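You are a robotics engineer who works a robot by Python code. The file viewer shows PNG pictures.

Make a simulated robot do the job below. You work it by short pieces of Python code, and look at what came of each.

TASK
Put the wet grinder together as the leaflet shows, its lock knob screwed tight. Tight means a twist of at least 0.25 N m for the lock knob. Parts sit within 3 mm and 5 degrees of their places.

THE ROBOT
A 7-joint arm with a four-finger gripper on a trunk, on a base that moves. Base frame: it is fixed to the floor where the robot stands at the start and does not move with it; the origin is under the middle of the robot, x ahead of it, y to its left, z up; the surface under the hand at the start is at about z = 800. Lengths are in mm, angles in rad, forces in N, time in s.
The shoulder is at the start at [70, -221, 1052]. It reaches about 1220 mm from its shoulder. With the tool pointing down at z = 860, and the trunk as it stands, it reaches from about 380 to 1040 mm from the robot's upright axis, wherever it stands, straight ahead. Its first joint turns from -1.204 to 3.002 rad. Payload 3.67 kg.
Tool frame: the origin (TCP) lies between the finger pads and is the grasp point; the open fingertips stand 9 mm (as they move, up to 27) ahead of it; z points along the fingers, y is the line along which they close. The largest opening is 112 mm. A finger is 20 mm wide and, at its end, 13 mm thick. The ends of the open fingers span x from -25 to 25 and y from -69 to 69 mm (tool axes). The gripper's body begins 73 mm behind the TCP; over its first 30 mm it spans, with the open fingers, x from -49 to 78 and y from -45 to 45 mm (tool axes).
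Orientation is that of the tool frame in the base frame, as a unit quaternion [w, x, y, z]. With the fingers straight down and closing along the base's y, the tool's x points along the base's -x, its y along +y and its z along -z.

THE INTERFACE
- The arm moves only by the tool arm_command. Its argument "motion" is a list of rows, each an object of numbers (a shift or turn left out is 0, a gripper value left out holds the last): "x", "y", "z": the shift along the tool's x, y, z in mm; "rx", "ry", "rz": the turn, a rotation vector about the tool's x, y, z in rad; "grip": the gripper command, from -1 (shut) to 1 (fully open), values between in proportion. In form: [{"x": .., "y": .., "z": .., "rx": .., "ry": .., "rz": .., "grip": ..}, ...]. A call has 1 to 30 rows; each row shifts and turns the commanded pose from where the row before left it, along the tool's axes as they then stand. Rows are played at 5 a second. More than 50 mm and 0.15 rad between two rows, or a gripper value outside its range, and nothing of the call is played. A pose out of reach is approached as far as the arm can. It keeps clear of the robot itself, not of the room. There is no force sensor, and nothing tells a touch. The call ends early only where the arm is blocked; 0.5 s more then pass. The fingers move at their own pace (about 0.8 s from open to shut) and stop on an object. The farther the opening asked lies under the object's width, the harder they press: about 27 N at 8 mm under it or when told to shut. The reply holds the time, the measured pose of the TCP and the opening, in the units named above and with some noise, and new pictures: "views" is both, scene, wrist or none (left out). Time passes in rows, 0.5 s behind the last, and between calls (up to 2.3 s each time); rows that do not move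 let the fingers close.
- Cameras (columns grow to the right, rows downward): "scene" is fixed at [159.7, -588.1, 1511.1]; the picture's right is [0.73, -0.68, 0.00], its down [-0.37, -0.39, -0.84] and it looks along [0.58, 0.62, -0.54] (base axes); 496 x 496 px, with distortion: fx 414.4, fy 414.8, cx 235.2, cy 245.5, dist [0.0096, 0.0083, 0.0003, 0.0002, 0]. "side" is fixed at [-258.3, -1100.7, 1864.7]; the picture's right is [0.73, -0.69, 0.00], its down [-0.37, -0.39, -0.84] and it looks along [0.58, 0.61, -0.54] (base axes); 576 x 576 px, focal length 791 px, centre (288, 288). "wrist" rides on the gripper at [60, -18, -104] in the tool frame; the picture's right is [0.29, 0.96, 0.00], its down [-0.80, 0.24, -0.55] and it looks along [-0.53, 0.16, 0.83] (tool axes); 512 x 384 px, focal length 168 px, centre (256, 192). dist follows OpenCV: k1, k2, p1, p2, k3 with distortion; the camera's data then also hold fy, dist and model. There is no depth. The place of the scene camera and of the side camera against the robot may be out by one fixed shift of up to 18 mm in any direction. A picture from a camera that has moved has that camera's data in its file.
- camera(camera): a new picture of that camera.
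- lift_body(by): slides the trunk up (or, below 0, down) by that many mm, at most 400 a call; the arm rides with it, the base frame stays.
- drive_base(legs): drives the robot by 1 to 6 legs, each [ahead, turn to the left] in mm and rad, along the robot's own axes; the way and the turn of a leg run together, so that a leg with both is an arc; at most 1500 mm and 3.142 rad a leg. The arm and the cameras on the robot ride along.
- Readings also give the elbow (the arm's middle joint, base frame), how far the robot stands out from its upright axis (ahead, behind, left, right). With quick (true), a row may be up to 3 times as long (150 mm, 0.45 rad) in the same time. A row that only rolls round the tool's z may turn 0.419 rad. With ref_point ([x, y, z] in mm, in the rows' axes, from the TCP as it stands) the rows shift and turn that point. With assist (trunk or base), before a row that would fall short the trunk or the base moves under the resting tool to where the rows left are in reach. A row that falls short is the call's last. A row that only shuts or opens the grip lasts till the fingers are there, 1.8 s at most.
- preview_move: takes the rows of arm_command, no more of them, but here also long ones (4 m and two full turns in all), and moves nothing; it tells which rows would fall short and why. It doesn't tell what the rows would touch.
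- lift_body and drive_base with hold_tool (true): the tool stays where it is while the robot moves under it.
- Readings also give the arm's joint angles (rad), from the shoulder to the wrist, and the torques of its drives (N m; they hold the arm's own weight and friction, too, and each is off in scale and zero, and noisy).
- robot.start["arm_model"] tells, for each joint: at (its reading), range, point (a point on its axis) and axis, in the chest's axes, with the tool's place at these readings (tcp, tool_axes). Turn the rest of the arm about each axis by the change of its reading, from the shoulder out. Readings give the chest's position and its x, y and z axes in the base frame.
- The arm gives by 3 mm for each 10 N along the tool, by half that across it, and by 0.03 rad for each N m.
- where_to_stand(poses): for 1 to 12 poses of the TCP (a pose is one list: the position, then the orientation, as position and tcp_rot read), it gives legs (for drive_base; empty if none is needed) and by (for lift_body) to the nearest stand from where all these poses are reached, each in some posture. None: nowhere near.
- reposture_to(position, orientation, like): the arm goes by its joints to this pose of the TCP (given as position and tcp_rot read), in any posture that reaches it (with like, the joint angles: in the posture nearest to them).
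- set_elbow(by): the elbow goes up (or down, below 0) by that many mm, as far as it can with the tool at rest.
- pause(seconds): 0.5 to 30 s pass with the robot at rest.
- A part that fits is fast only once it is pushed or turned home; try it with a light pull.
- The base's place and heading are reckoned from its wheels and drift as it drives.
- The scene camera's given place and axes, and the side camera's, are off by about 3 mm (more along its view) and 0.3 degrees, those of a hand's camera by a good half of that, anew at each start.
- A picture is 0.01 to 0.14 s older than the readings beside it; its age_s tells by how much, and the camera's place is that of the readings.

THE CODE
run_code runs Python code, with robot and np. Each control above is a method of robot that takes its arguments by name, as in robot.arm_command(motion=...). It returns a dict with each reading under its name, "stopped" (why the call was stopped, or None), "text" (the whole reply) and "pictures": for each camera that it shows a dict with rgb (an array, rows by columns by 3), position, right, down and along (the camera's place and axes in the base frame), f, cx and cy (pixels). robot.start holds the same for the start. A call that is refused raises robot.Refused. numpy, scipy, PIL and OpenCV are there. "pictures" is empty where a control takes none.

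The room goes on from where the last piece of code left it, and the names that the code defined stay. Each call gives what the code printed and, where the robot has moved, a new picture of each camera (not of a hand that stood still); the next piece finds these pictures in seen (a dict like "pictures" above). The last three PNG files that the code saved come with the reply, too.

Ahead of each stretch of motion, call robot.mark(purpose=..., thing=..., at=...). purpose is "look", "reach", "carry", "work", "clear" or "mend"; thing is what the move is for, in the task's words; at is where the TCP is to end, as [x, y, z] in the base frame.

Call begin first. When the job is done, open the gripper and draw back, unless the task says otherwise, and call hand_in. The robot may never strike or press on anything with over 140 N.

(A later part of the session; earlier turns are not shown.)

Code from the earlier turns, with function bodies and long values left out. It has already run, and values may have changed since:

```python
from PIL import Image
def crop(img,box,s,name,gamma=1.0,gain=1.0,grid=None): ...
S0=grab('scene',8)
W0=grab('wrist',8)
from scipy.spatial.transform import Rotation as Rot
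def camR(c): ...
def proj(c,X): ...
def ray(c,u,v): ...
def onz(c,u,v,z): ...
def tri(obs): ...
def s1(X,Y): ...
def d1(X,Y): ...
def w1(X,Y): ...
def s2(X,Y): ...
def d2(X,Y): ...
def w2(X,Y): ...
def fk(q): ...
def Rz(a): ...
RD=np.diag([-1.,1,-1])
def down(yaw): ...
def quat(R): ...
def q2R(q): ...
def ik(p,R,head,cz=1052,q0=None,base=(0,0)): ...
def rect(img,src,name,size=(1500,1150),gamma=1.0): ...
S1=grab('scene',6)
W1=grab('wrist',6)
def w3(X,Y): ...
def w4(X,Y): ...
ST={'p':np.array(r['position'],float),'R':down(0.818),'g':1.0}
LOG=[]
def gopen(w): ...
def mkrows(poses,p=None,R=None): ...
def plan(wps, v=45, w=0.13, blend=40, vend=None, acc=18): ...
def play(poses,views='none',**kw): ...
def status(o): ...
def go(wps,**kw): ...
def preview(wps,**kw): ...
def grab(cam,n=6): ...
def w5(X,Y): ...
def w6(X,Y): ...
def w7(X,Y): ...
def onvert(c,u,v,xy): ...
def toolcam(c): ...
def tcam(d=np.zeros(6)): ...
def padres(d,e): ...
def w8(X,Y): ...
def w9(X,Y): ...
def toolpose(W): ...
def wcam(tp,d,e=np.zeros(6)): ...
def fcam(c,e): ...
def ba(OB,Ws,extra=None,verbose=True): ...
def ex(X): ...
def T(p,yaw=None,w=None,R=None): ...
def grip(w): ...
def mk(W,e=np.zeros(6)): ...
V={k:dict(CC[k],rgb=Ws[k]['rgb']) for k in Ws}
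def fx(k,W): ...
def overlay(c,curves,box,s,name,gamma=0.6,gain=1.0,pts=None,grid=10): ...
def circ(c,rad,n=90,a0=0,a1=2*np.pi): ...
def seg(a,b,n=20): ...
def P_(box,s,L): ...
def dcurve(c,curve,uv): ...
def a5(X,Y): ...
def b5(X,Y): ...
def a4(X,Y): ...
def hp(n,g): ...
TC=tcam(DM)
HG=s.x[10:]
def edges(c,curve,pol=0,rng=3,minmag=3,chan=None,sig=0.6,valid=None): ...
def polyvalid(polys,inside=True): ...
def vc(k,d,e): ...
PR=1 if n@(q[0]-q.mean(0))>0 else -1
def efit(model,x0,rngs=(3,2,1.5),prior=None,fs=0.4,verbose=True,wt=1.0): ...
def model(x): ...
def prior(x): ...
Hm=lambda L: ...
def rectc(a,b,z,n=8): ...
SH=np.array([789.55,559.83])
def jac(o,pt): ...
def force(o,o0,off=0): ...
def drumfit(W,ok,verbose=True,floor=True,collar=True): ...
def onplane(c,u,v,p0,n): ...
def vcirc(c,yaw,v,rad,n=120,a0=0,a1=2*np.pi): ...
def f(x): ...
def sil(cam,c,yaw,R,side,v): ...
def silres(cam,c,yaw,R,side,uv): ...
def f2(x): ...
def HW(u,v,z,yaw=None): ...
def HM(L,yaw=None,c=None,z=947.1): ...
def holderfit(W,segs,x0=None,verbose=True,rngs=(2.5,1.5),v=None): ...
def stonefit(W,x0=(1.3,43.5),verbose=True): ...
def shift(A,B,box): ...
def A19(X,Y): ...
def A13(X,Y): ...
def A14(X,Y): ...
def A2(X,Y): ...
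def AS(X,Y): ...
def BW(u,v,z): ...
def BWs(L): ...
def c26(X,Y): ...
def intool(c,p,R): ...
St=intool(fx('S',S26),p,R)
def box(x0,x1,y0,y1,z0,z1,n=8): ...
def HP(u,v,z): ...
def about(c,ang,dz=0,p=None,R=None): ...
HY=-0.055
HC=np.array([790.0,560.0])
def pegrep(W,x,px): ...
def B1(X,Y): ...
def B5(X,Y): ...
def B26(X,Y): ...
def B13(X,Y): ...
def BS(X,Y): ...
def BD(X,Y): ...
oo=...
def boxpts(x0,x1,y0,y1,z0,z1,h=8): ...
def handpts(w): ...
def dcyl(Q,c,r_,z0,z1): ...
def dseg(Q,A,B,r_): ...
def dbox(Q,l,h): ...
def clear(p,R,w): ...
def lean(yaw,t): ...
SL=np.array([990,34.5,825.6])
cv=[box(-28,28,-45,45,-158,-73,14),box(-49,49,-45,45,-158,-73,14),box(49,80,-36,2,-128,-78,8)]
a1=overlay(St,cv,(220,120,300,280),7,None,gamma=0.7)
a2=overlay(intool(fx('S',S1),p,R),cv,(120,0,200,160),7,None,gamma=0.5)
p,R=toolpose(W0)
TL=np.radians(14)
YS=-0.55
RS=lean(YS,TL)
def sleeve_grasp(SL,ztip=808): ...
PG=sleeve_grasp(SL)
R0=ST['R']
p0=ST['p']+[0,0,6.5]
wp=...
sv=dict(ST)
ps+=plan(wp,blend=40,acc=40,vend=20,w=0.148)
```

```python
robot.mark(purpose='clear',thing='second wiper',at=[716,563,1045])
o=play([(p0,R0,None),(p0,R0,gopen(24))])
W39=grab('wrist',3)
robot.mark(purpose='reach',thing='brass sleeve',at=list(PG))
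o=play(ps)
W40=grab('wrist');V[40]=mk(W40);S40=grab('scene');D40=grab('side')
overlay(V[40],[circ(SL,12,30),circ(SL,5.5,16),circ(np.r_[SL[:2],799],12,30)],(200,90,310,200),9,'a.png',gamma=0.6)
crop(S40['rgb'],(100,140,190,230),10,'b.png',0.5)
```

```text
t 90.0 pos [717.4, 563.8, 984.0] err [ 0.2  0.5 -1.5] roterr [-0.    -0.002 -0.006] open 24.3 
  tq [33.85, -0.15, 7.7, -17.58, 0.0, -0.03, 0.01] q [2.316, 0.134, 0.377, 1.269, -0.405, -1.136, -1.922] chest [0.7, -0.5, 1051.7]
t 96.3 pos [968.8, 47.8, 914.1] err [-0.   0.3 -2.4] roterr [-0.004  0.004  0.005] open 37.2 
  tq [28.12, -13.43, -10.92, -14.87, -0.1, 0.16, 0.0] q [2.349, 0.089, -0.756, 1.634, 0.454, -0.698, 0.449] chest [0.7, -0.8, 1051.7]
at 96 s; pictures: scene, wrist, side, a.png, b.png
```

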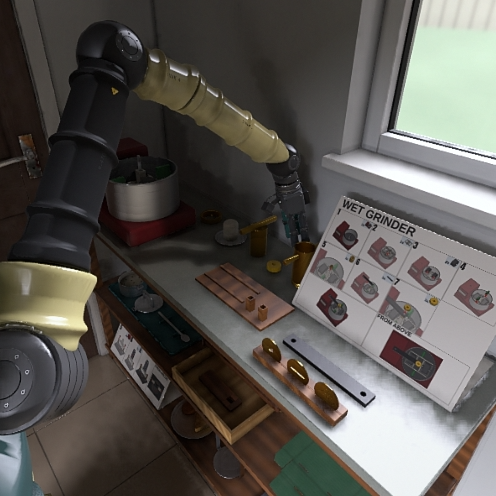

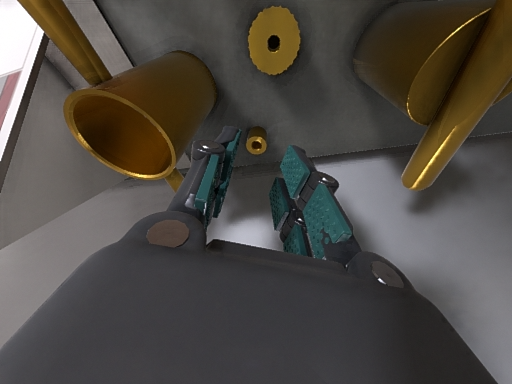

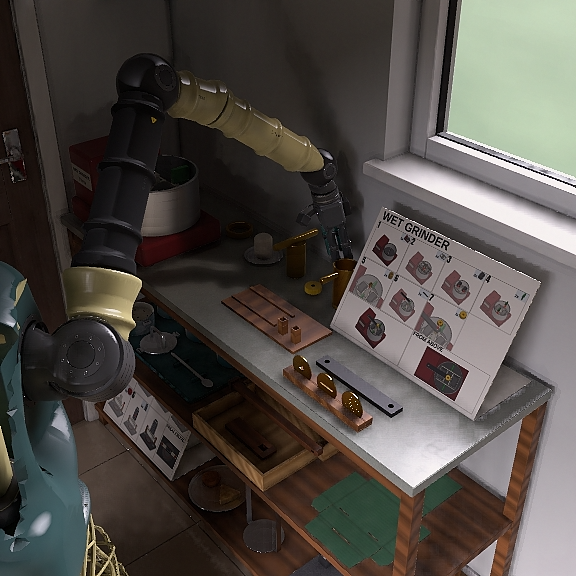

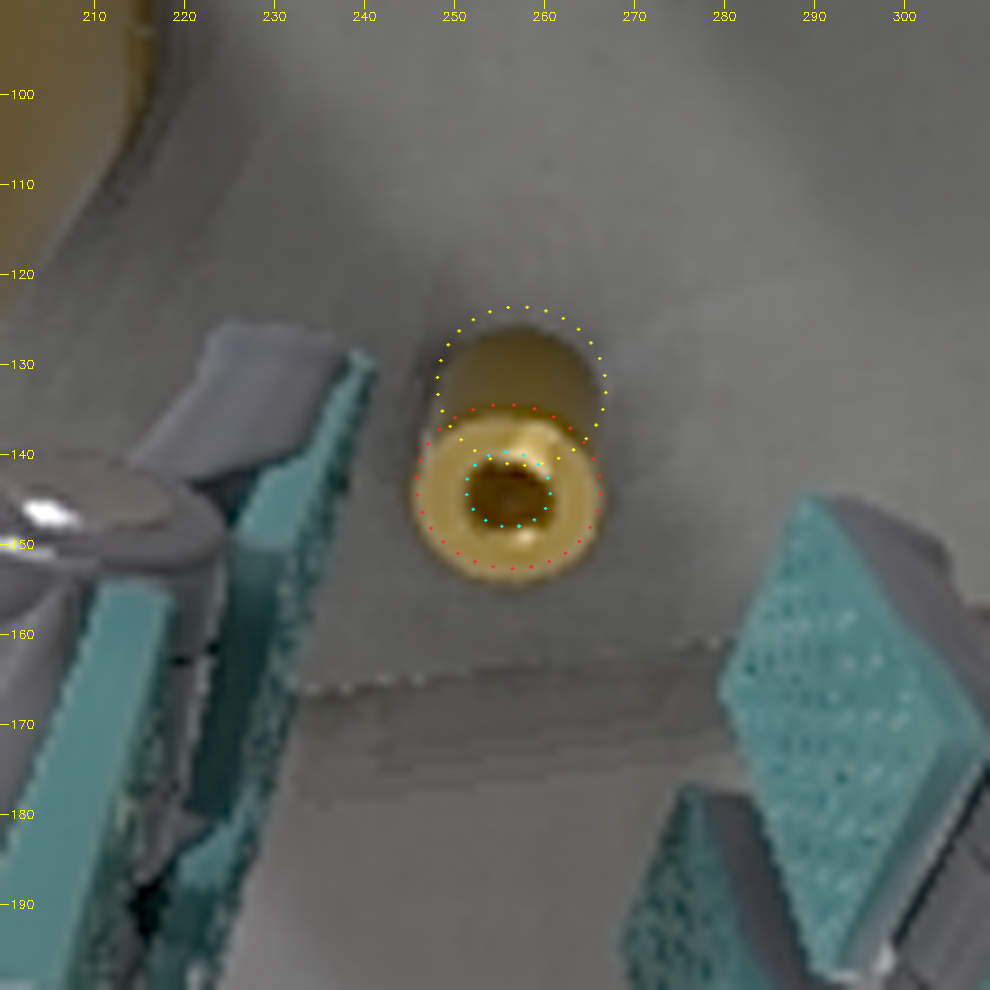

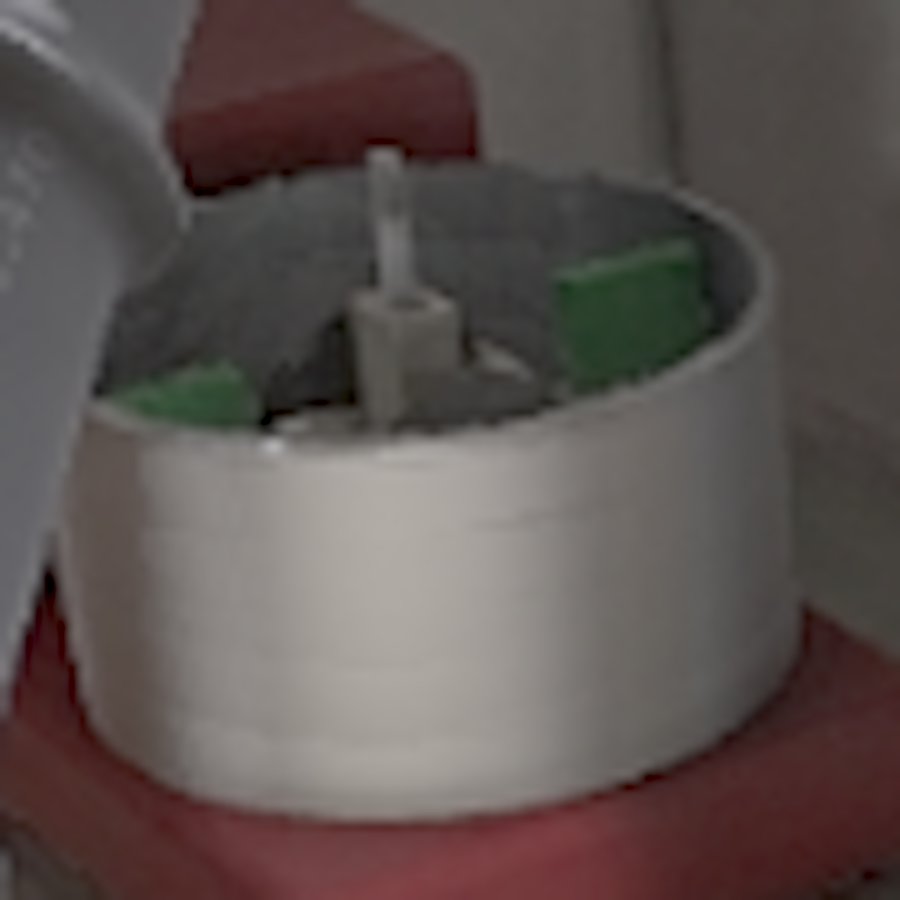

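```python
YB=[0.5,0.5,-1.0]
def model(x):
    out=[(V[40],circ(x[:3],x[3],40),dict(chan=YB,pol=-PR,minmag=4)),(V[40],circ(x[:3],x[4],20),dict(pol=PR,minmag=8)),(V[40],circ([*x[:2],x[5]],x[3],16,1.6,3.6),dict(chan=YB,pol=-PR,minmag=3))]
    return out
ob=[B1(640,499),B5(458,627),B26(600,470),A2(876,912)]
def prior(x): return np.concatenate([proj(c,x[:3])[0]-[u,v] for c,u,v in ob])*0.7
xs,E=efit(model,[991.5,33.8,825.6,12,5.5,800],prior=prior,rngs=(3,1.5))
overlay(V[40],[q[1] for q in model(xs)],(240,118,275,160),20,'a.png',pts=np.vstack(E)[:,1:3])
print(tri([(V[40],273.7,43)]+oo['knob']))
crop(W40['rgb'],(235,0,315,85),11,'b.png',0.7,grid=10)
print('table edge',onz(V[40],200+400/9,90+685/9,800),onz(V[40],200+680/9,90+648/9,800),'wall foot',onz(V[40],200+500/9,90+785/9,800))
```

```text
fit [991.748  33.807 825.116  11.956   5.63  802.574] n [40, 20, 16] med res 0.13
(array([907.253,  70.915, 818.611]), [array([ 0.1, -1. ]), array([-0.04,  0.05]), array([0.23, 0.55]), array([-0.08,  0.18]), array([0.21, 0.  ]), array([-0.59, -0.78])])
table edge [1036.2      1.221  800.   ] [1038.521   48.345  800.   ] wall foot [1061.359   11.785  800.   ]
at 96 s; pictures: a.png, b.png
```

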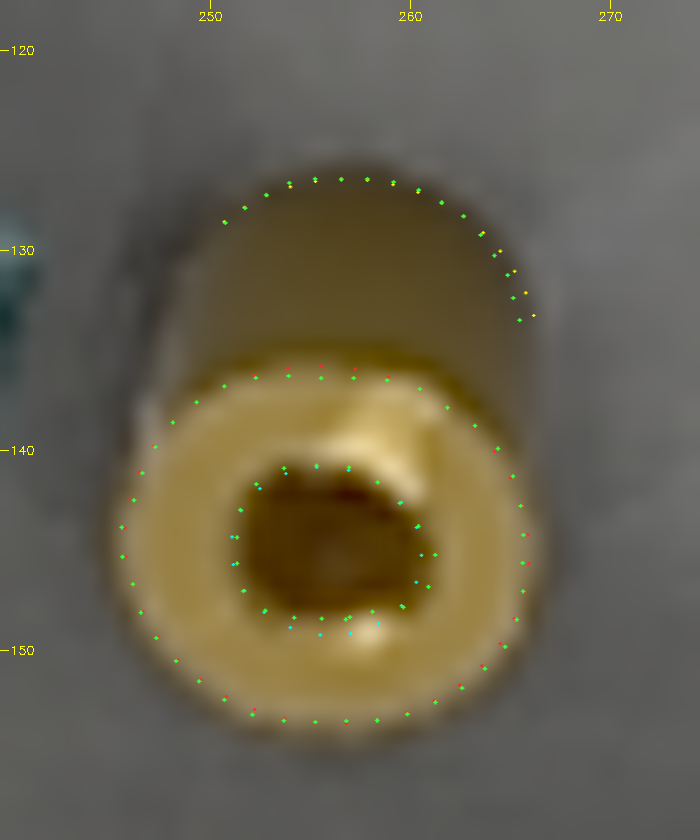

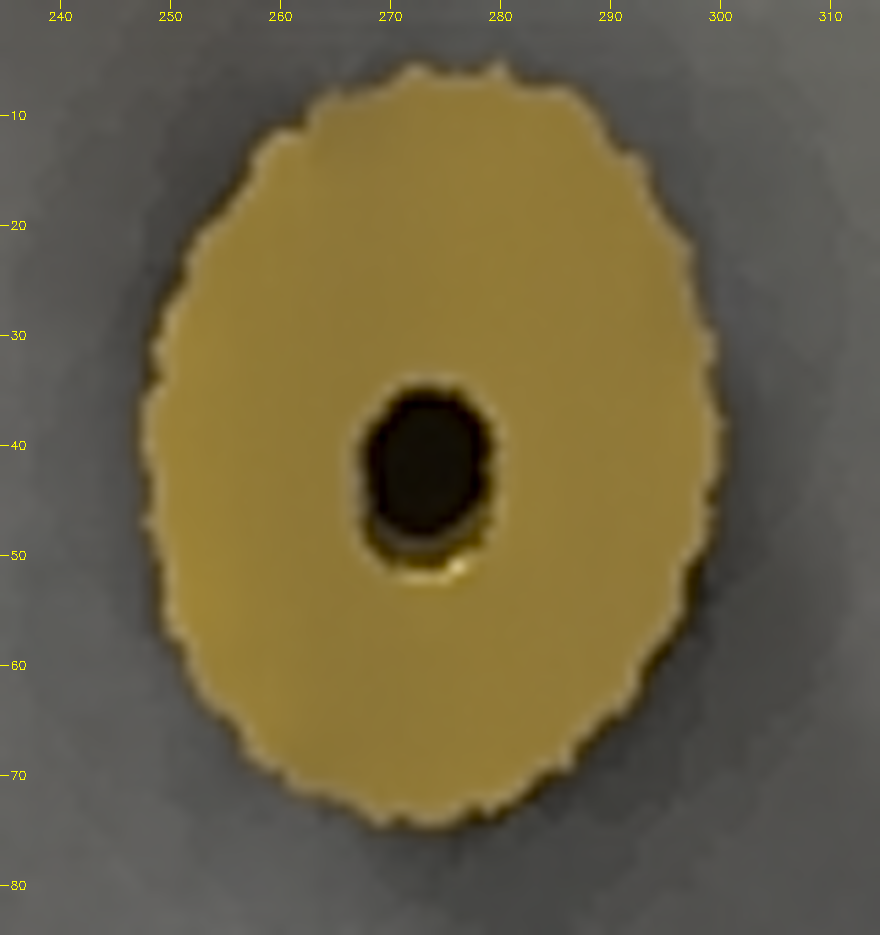

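```python
SL=xs[:3].copy();PG=sleeve_grasp(SL,809.5);print(PG,{k:round(v) for k,v in clear(PG,RS,36).items()})
O_free=LOG[-1]
ps=plan([(PG+[0,-0.2,1.5],Rot.from_rotvec([0.002,-0.002,-0.003]).as_matrix()@RS,gopen(35))],v=26,vend=5,acc=12)
o=play(ps);force(o,O_free,20)
W41=grab('wrist');V[41]=mk(W41)
def model(x): return [(V[41],circ(x[:3],12,40),dict(chan=YB,pol=-PR,minmag=4)),(V[41],circ(x[:3],5.6,20),dict(pol=PR,minmag=8))]
x41,E=efit(model,SL,prior=lambda x:(x-SL)/[3,3,1.],rngs=(4,1.5))
p,R=toolpose(W41);print(p,'sleeve top in tool',R.T@(x41-p),'mid contact',R.T@(x41-[0,0,8]-p))
overlay(V[41],[q[1] for q in model(x41)],(215,115,305,205),10,'a.png',pts=np.vstack(E)[:,1:3])
```

```text
[987.886  36.174 835.476] {'wall': 6, 'sill': 40, 'cyl': 10, 'h1': 14, 'pl': 31, 'h2': 43, 'leaf': 73, 'knob': 38, 'table': 4}
t 97.8 pos [989.0, 35.0, 835.9] err [ 1.1 -1.  -1.1] roterr [-0.001  0.004  0.002] open 35.2 
  tq [29.31, -13.78, -10.23, -13.72, 0.01, 0.25, -0.01] q [2.257, 0.169, -0.709, 1.595, 0.468, -0.609, 0.436] chest [0.8, -0.9, 1051.7]
force on tool [-0.4 -0.6  0.5] dtau [ 1.19 -0.35  0.69  1.15  0.11  0.09 -0.01] res [ 1.3  -0.17  0.25  1.39  0.01  0.03 -0.01]
fit [992.441  34.657 825.484] n [40, 20] med res 0.19
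[988.982  34.905 836.171] sleeve top in tool [-0.429  1.616 11.111] mid contact [ 1.489  1.631 18.878]
at 98 s; pictures: scene, wrist, side, a.png
```

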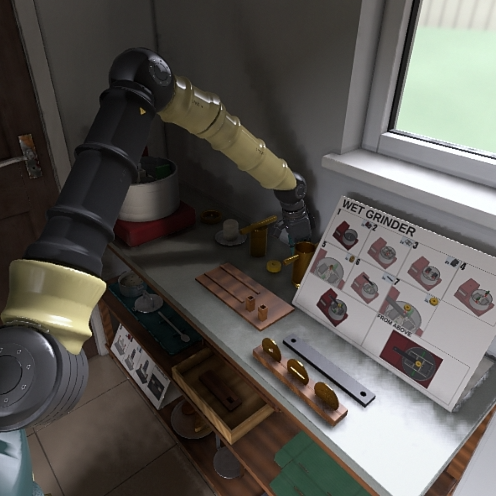

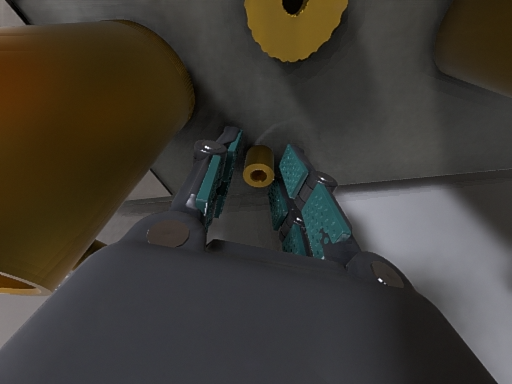

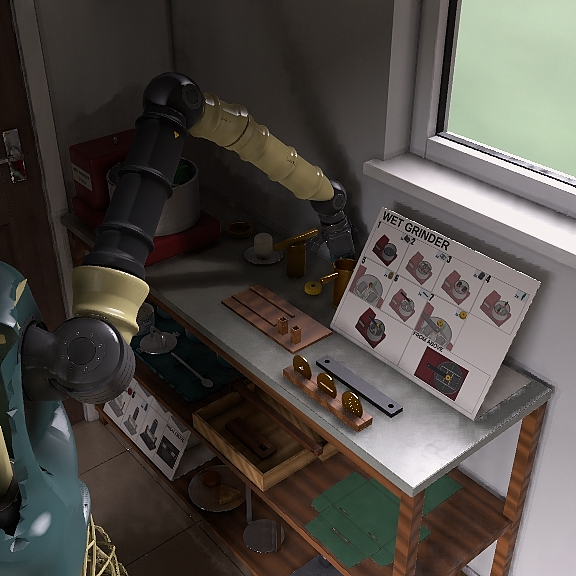

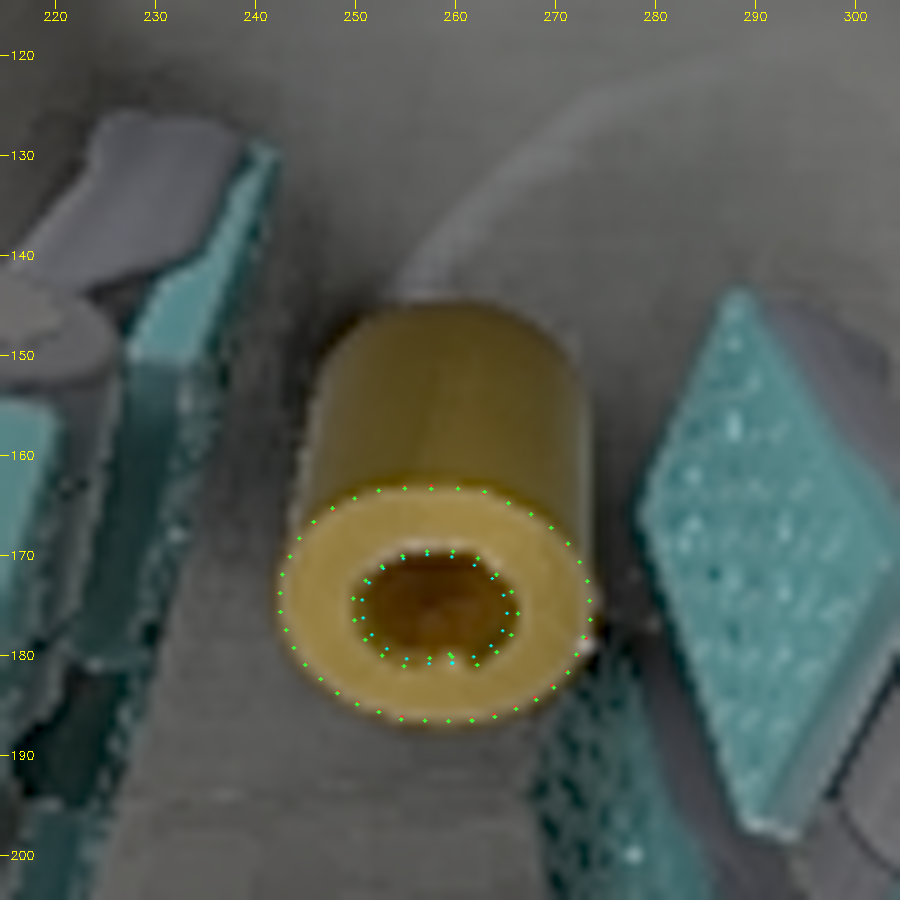

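```python
d=RS@[1.2,1.4,0];d[2]=0;p0=ST['p']+d;R0=ST['R']
o=play([(p0,R0,gopen(31)),(p0,R0,gopen(17))])
W42=grab('wrist');V[42]=mk(W42)
def circ3(c,ax,rad,n=40,a0=0,a1=2*np.pi):
    ax=np.array(ax,float);ax/=np.linalg.norm(ax);e1=np.array([1.,0,0])-ax*ax[0];e1/=np.linalg.norm(e1);e2=np.cross(ax,e1)
    t=np.linspace(a0,a1,n)[:,None];return np.array(c)+rad*(np.cos(t)*e1+np.sin(t)*e2)
def sleevefit(W,x0,H=24.0,name=None):
    c=dict(TC,rgb=W['rgb'])
    def model(x):
        ax=np.array([x[3],x[4],1.]);ax/=np.linalg.norm(ax)
        return [(c,circ3(x[:3],ax,12,40),dict(chan=YB,pol=PR,minmag=4)),(c,circ3(x[:3],ax,x[5],20),dict(pol=-PR,minmag=6)),(c,circ3(x[:3]+ax*x[6],ax,12,20,-1.4,0.9),dict(chan=YB,pol=PR,minmag=3))]
    x,E=efit(model,x0,prior=lambda x:0.5*np.r_[x[1]/0.5,(x[2]-x0[2])/1.,(x[3]-x0[3])/.1,x[4]/0.03,(x[6]-H)/0.5],rngs=(3,1.5))
    ax=np.array([x[3],x[4],1.]);ax/=np.linalg.norm(ax);print('bottom in tool',x[:3]+ax*x[6],'axis',ax)
    if name: overlay(c,[q[1] for q in model(x)],(215,115,305,205),10,name,pts=np.vstack(E)[:,1:3])
    return x,x[:3]+ax*x[6],ax
def model(x): return [(V[41],circ([*x41[:2],x[0]],12,20,1.6,3.6),dict(chan=YB,pol=-PR,minmag=3))]
print('bottom z',efit(model,[802.])[0],x41)
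sl42=sleevefit(W42,np.array([-1.7,0,11,np.tan(TL),0,6,24]),name='a.png')
```

```text
t 98.6 pos [986.6, 37.3, 836.8] err [-1.  -0.5 -0.2] roterr [-0.003  0.005  0.002] open 22.5 
  tq [27.52, -11.67, -8.54, -11.63, 0.06, -0.13, -0.02] q [2.257, 0.166, -0.709, 1.595, 0.469, -0.609, 0.44] chest [0.5, -0.9, 1051.7]
fit [801.355] n [20] med res 0.09
bottom z [801.355] [992.441  34.657 825.484]
fit [-1.066  0.028 11.655  0.194 -0.018  6.348 24.003] n [35, 18, 16] med res 0.11
bottom in tool [ 3.494 -0.401 35.216] axis [ 0.19  -0.018  0.982]
at 99 s; pictures: scene, wrist, side, a.png
```

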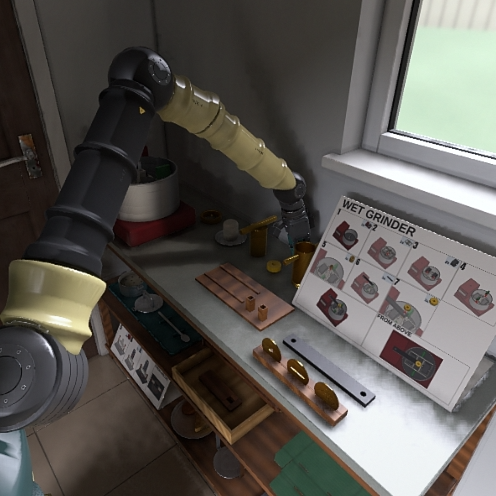

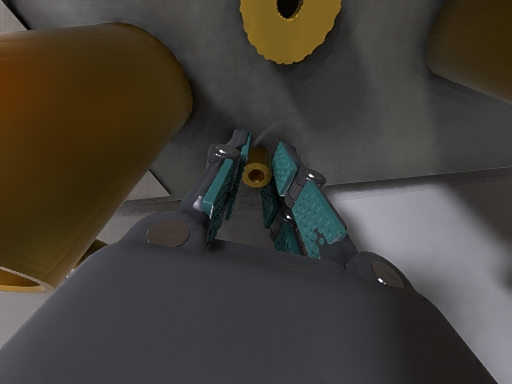

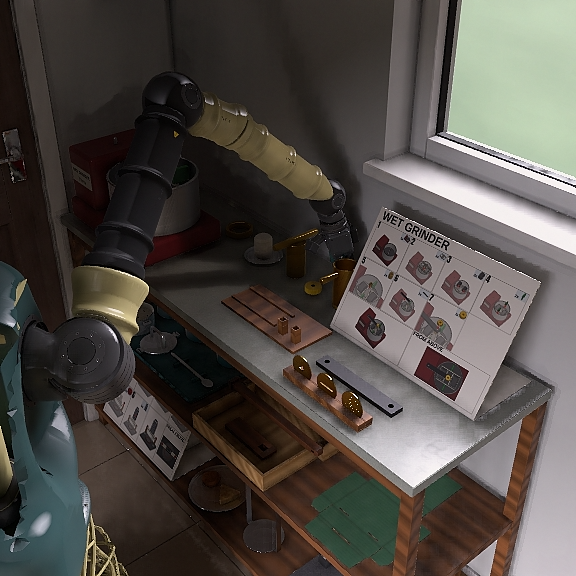

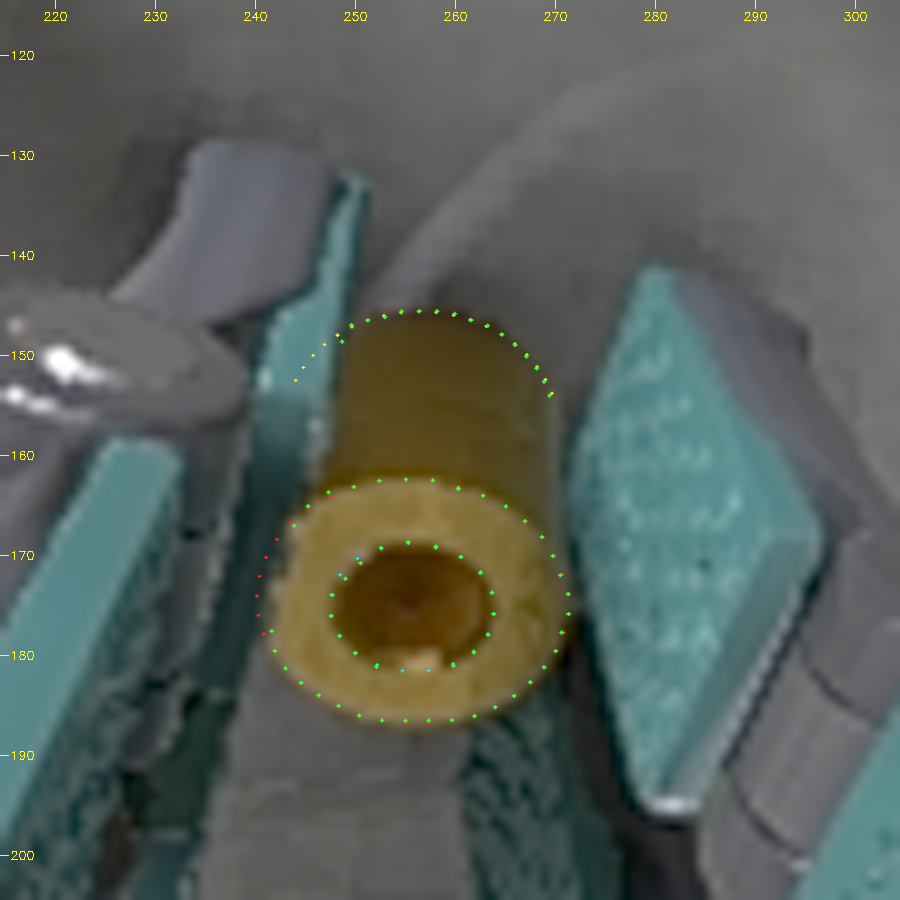

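```python
R1=lean(-0.06,np.arctan(0.19));bt=sl42[1]
ph=np.r_[SH,1078]-R1@bt
p0=ST['p'].copy();R0=ST['R']
ps=[(p0+[0,0,4],R0,None),(p0+[0,0,6]-RS@[0,0,12],R0,None)]
wp=[(p0+[0,0,6]-RS@[0,0,150],R0,None),((840,300,1095),lean(-0.25,0.22),None),(ph+[0,-50,12],R1,None),(ph,R1,None)]
sv=dict(ST);ST['p']=ps[-1][0];ps+=plan(wp,blend=40,acc=20,vend=8,v=42);ST.update(sv)
print(len(ps),[round(min(clear(q[0],q[1],24).values())) for q in ps[:9]],robot.preview_move(motion=mkrows(ps[:30]))['text'])
robot.mark(purpose='carry',thing='brass sleeve',at=list(ph-[0,0,83]))
o=play(ps)
W43=grab('wrist');V[43]=mk(W43);S43=grab('scene')
sl43=sleevefit(W43,sl42[0],name='a.png')
cv=[HM(rectc(HG[0],HG[1],0,40),HY,HC),HM(rectc(HG[4],HG[5],HG[6]),HY,HC),circ([*SH,1043],5,16),circ([*SH,998.35],114.95,150)]
overlay(V[43],cv,(130,0,390,240),5,'b.png',gamma=0.5)
```

```text
21 [7, 9, 13, 22, 30, 41, 58, 77, 94] every row is in reach
t 103.3 pos [785.1, 560.0, 1111.2] err [-1.3 -0.4 -2. ] roterr [-0.     0.001 -0.   ] open 21.7 
  tq [33.69, 6.19, -7.58, -19.3, -0.21, 0.17, -0.02] q [2.386, -0.23, -0.271, 1.082, 0.223, -1.223, 0.791] chest [0.5, -0.6, 1051.7]
fit [-0.872  0.057 12.145  0.148 -0.02   5.766 23.947] n [27, 4, 15] med res 0.15
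bottom in tool [ 2.636 -0.405 35.828] axis [ 0.146 -0.019  0.989]
at 103 s; pictures: scene, wrist, side, a.png, b.png
```

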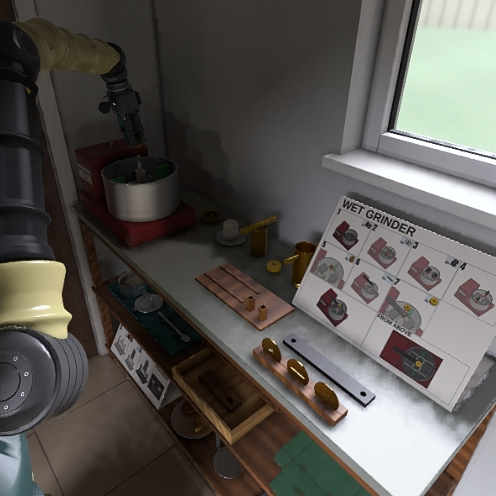

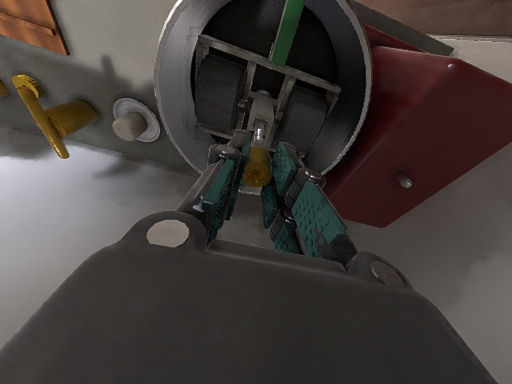

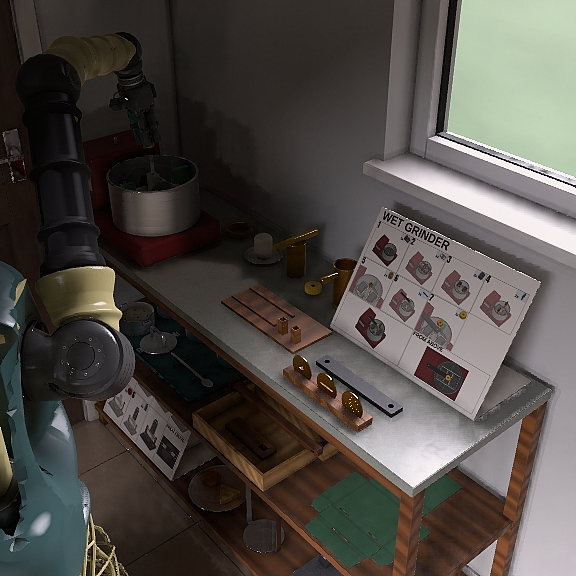

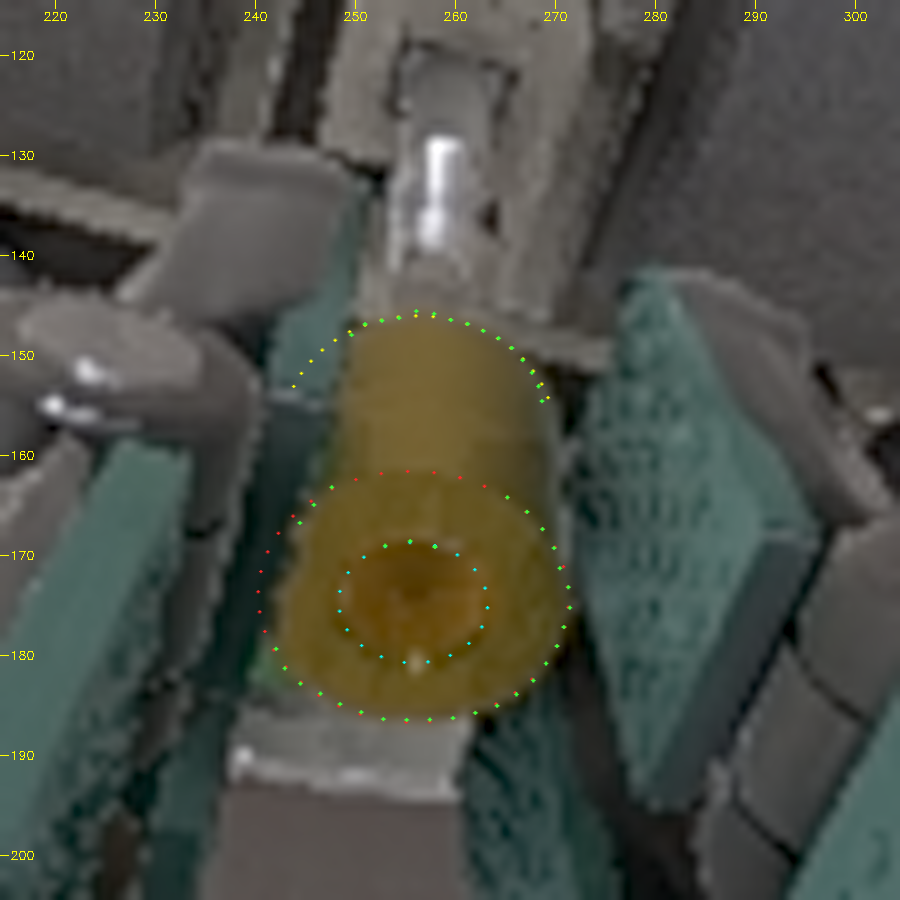

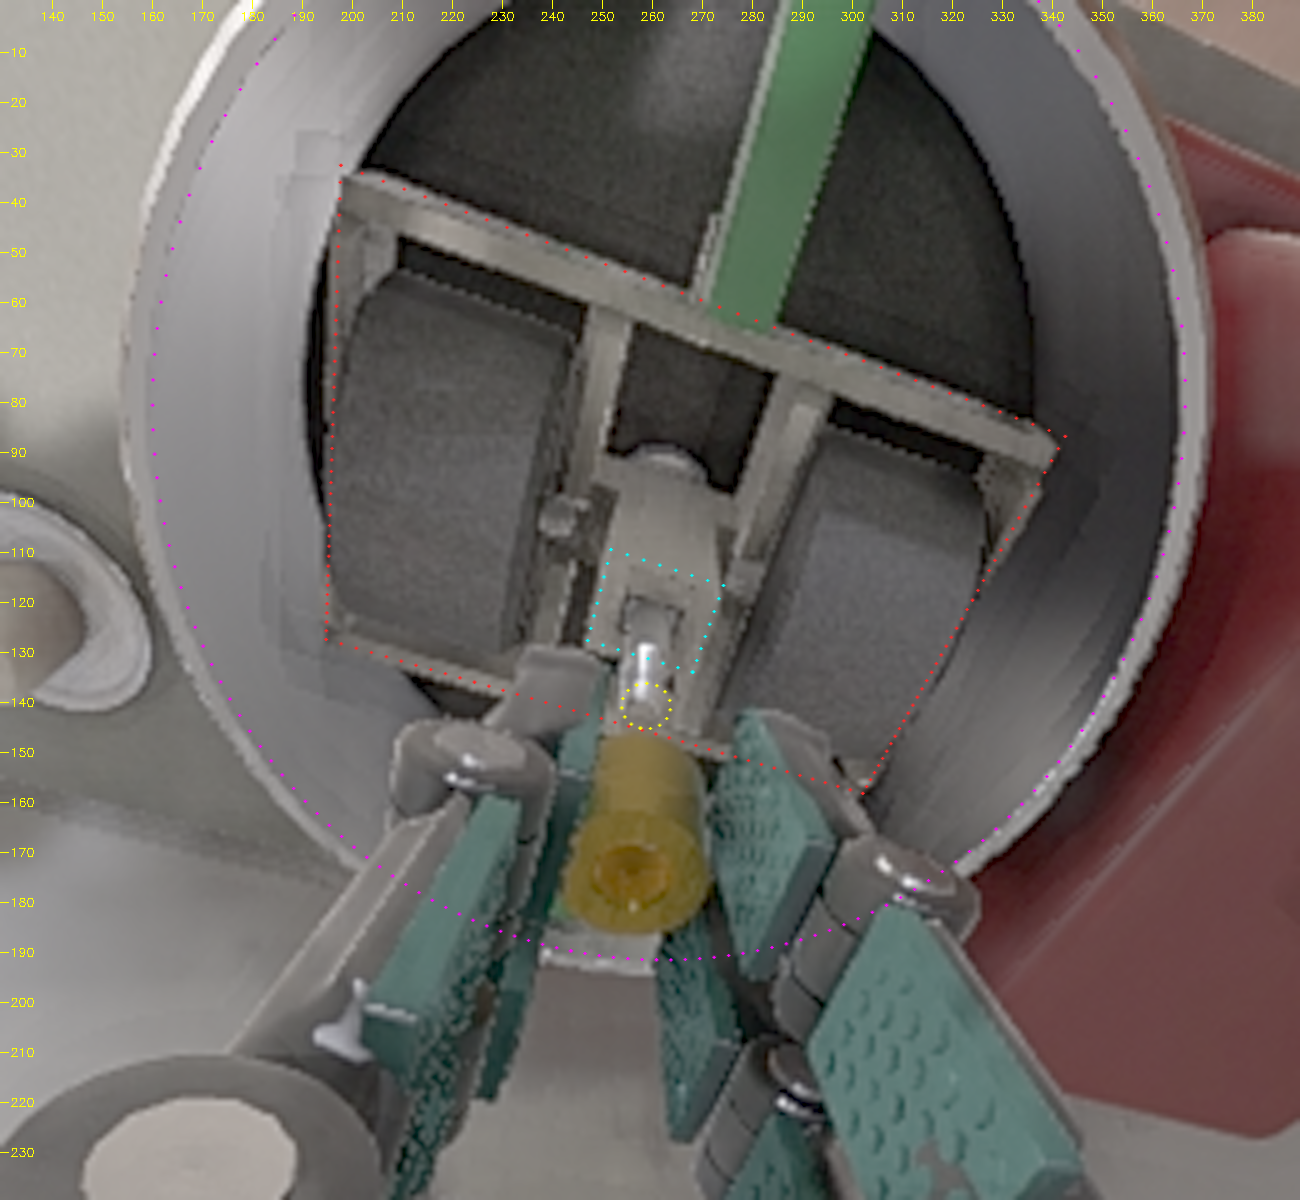

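```python
rim_ok=polyvalid([[(150,0),(200,0),(187,100),(203,160),(200,176),(150,120)],[(335,0),(380,0),(380,140),(326,172),(330,140),(345,90)]])
def servo(W,bt,ax,ok,ztarget,show=True,floor=False):
    p,R,v=drumfit(W,ok,collar=False,floor=floor)
    B=p+R@bt;A=R@ax;print('bottom',B,'offset',B[:2]-SH,'axis',A)
    rv=np.cross(A,[0,0,-1.]);Rc=Rot.from_rotvec(rv).as_matrix()
    pn=np.r_[SH,ztarget]-Rc@R@bt
    return pn-p,Rc,v
d,Rc,v=servo(W43,sl43[1],sl43[2],rim_ok,1048.5)
overlay(v,[circ([*SH,1043],5,24),circ([*SH,995],5,24)],(240,110,280,160),18,'a.png',gamma=0.6)
print(d,Rot.from_matrix(Rc).as_rotvec())
assert np.linalg.norm(d[:2])<5 and -32<d[2]<-22
O_free=LOG[-1]
o=go([(ST['p']+d,Rc@ST['R'],None)],v=12,vend=4,acc=6)
W44=grab('wrist');V[44]=mk(W44)
sl44=sleevefit(W44,sl43[0])
rim_ok2=polyvalid([[(120,0),(180,0),(175,100),(195,170),(190,190),(120,120)],[(350,0),(400,0),(400,140),(335,185),(340,140),(360,90)]])
d,Rc,v=servo(W44,sl44[1],sl44[2],rim_ok2,1048.5);print(d,Rot.from_matrix(Rc).as_rotvec())
overlay(v,[circ([*SH,1043],5,24),circ([*SH,995],5,24),circ([*SH,1020],5,24)],(230,105,290,195),12,'b.png',gamma=0.6)
overlay(v,[circ([*SH,998.35],114.95,150)],(110,0,410,240),4,'c.png',gamma=0.6)
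```

```text
fit [-0.706  1.008 -1.186  0.     0.     0.   ] n [88] med res 0.12
tool [ 785.035  560.681 1110.404] [-0.005 -0.186 -0.059]
bottom [ 789.043  560.039 1074.707] offset [-0.507  0.209] axis [ 0.038 -0.022 -0.999]
[  1.86   -0.98  -26.075] [0.022 0.038 0.   ]
t 104.5 pos [788.9, 559.8, 1087.1] err [ 0.6  0.4 -0.1] roterr [ 0.001 -0.001  0.004] open 21.7 
  tq [34.01, 5.92, -6.89, -19.61, -0.27, 0.04, 0.03] q [2.37, -0.213, -0.255, 1.103, 0.241, -1.194, 0.78] chest [0.7, -0.5, 1051.7]
fit [-1.023  0.103 12.449  0.14  -0.008  5.77  23.941] n [28, 4, 14] med res 0.1
bottom in tool [ 2.306 -0.098 36.157] axis [ 0.139 -0.008  0.99 ]
fit [-1.1   -0.414 -0.923 -0.     0.    -0.   ] n [84] med res 0.14
tool [ 788.353  559.589 1086.052] [ 0.015 -0.151 -0.058]
bottom [ 791.505  560.012 1049.962] offset [1.955 0.182] axis [ 0.011  0.01  -1.   ]
[-1.553  0.193 -1.426] [-0.01   0.011  0.   ]
at 105 s; pictures: scene, wrist, side, a.png, b.png, c.png
```

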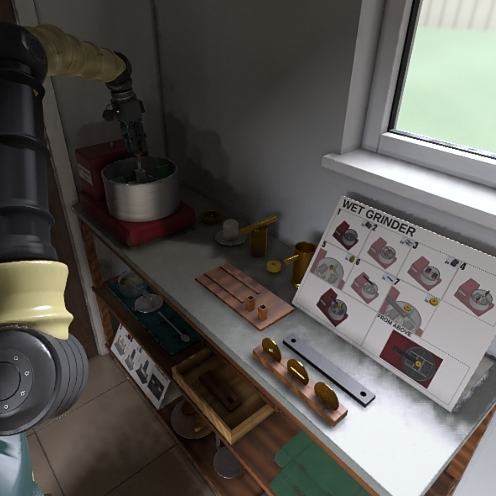

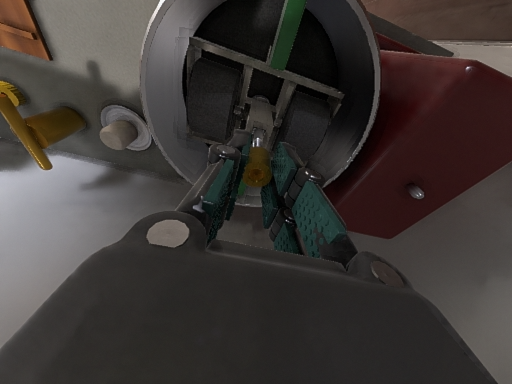

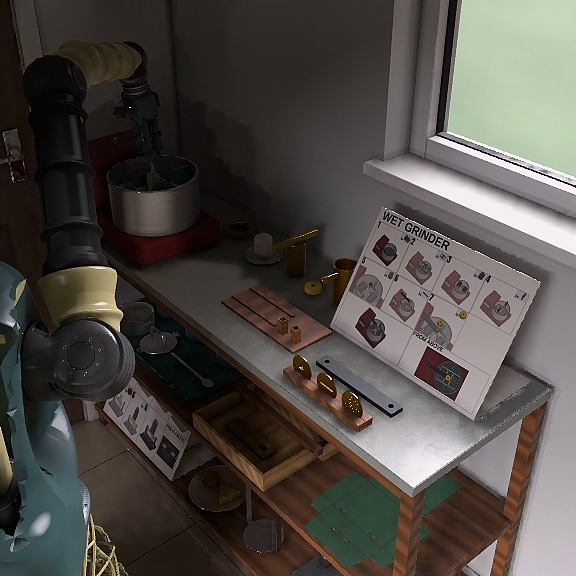

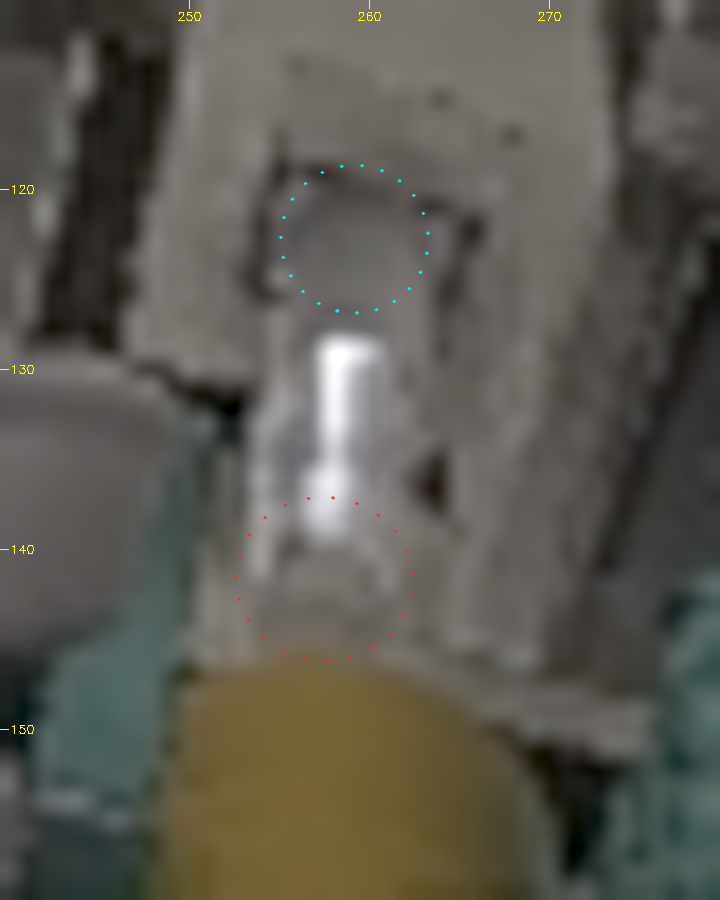

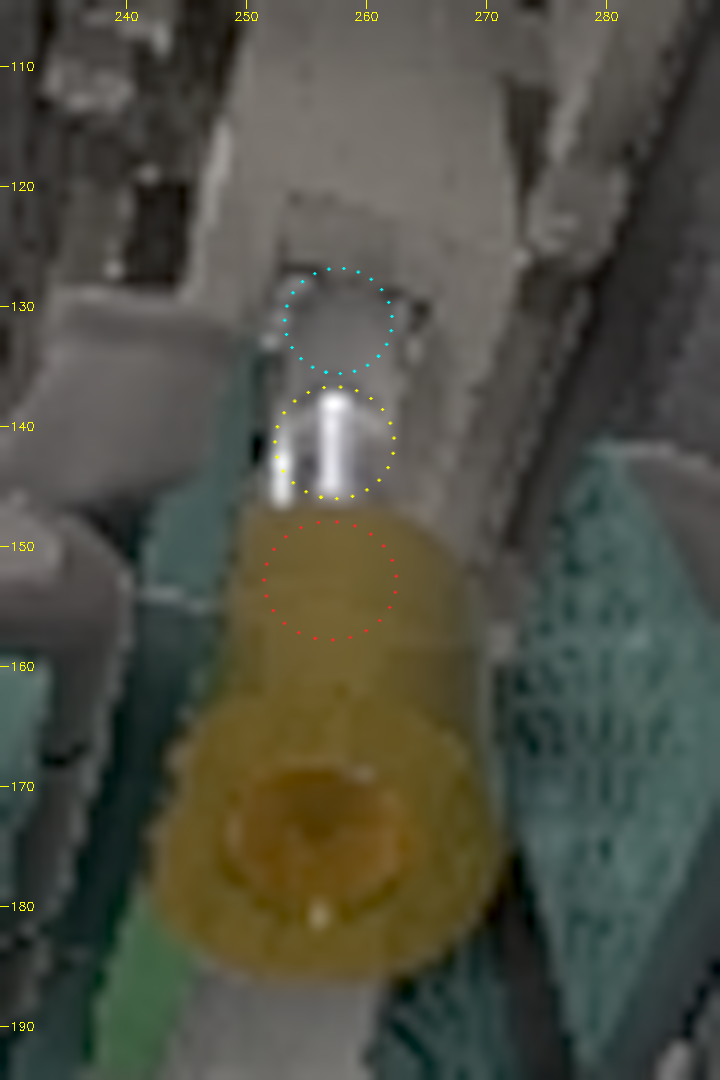

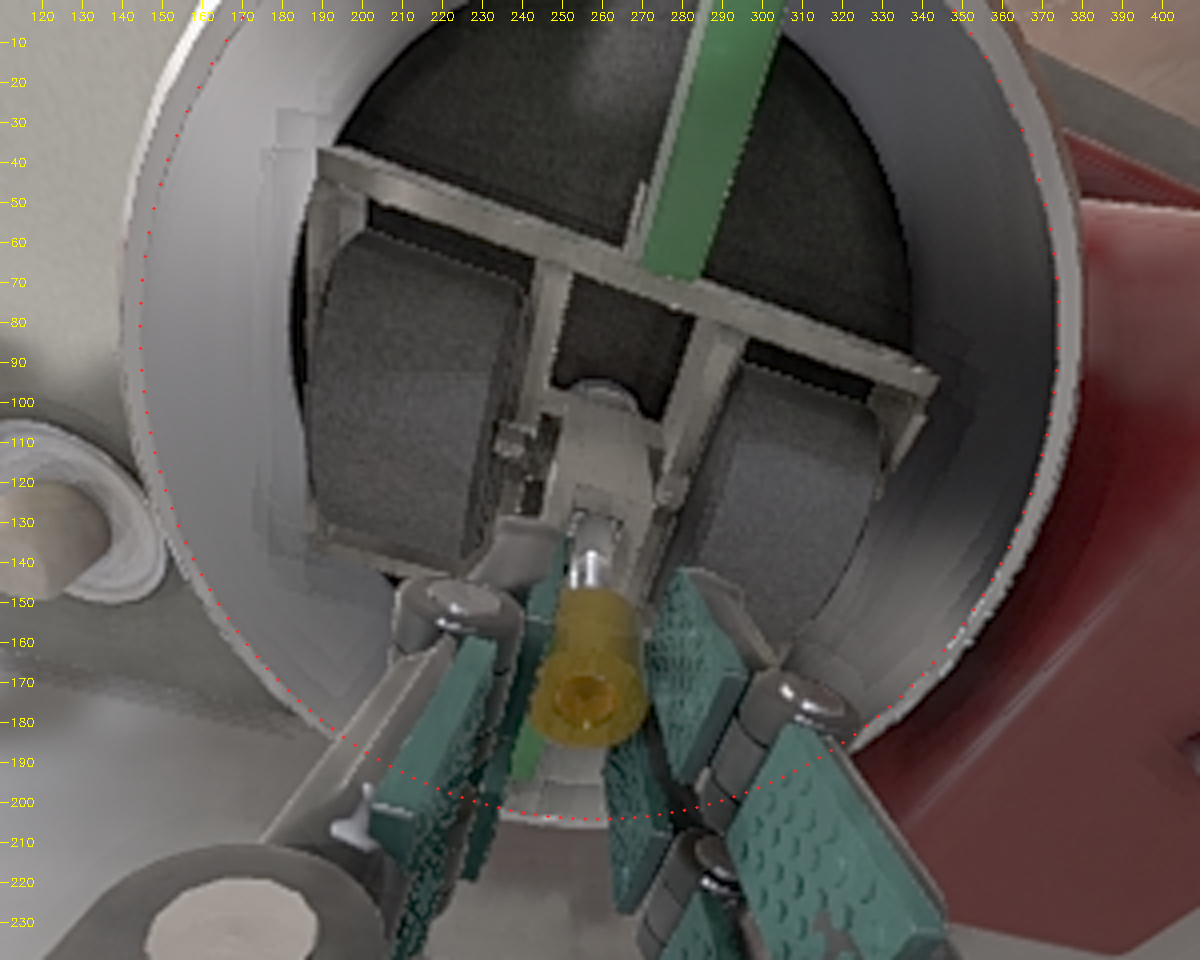

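```python
O_free=LOG[-1]
p0=ST['p']+[-0.8,0.1,0];R0=Rc@ST['R']
o=play([(p0+[0,0,-dz],R0,None) for dz in (1,3,5,7,10,13)]);force(o,O_free,36)
W45=grab('wrist');V[45]=mk(W45)
sl45=sleevefit(W45,sl44[0])
d,Rc,v=servo(W45,sl45[1],sl45[2],rim_ok2,1037)
overlay(v,[circ([*SH,1045],5,24),circ([*SH,995],5,24)],(230,105,290,195),12,'b.png',gamma=0.6)
```

```text
t 106.2 pos [787.9, 559.4, 1073.0] err [ 0.4 -0.1 -1.2] roterr [0.002 0.002 0.001] open 21.7 
  tq [34.38, 5.56, -6.86, -19.42, -0.16, 0.11, 0.02] q [2.358, -0.208, -0.25, 1.105, 0.244, -1.196, 0.78] chest [0.5, -0.6, 1051.7]
force on tool [ 0.1 -0.5 -0. ] dtau [ 0.37 -0.36  0.03  0.19  0.11  0.07 -0.01] res [ 0.33 -0.12 -0.21  0.37  0.01  0.   -0.01]
fit [-0.843  0.136 12.244  0.139 -0.021  5.539 24.133] n [28, 3, 15] med res 0.13
bottom in tool [ 2.481 -0.362 36.142] axis [ 0.138 -0.021  0.99 ]
fit [-0.546  0.481 -1.199 -0.    -0.     0.   ] n [76] med res 0.18
tool [ 787.277  559.941 1072.05 ] [ 0.006 -0.135 -0.059]
bottom [ 789.681  559.786 1035.901] offset [ 0.131 -0.044] axis [-0.004 -0.011 -1.   ]
at 106 s; pictures: scene, wrist, side, b.png
```

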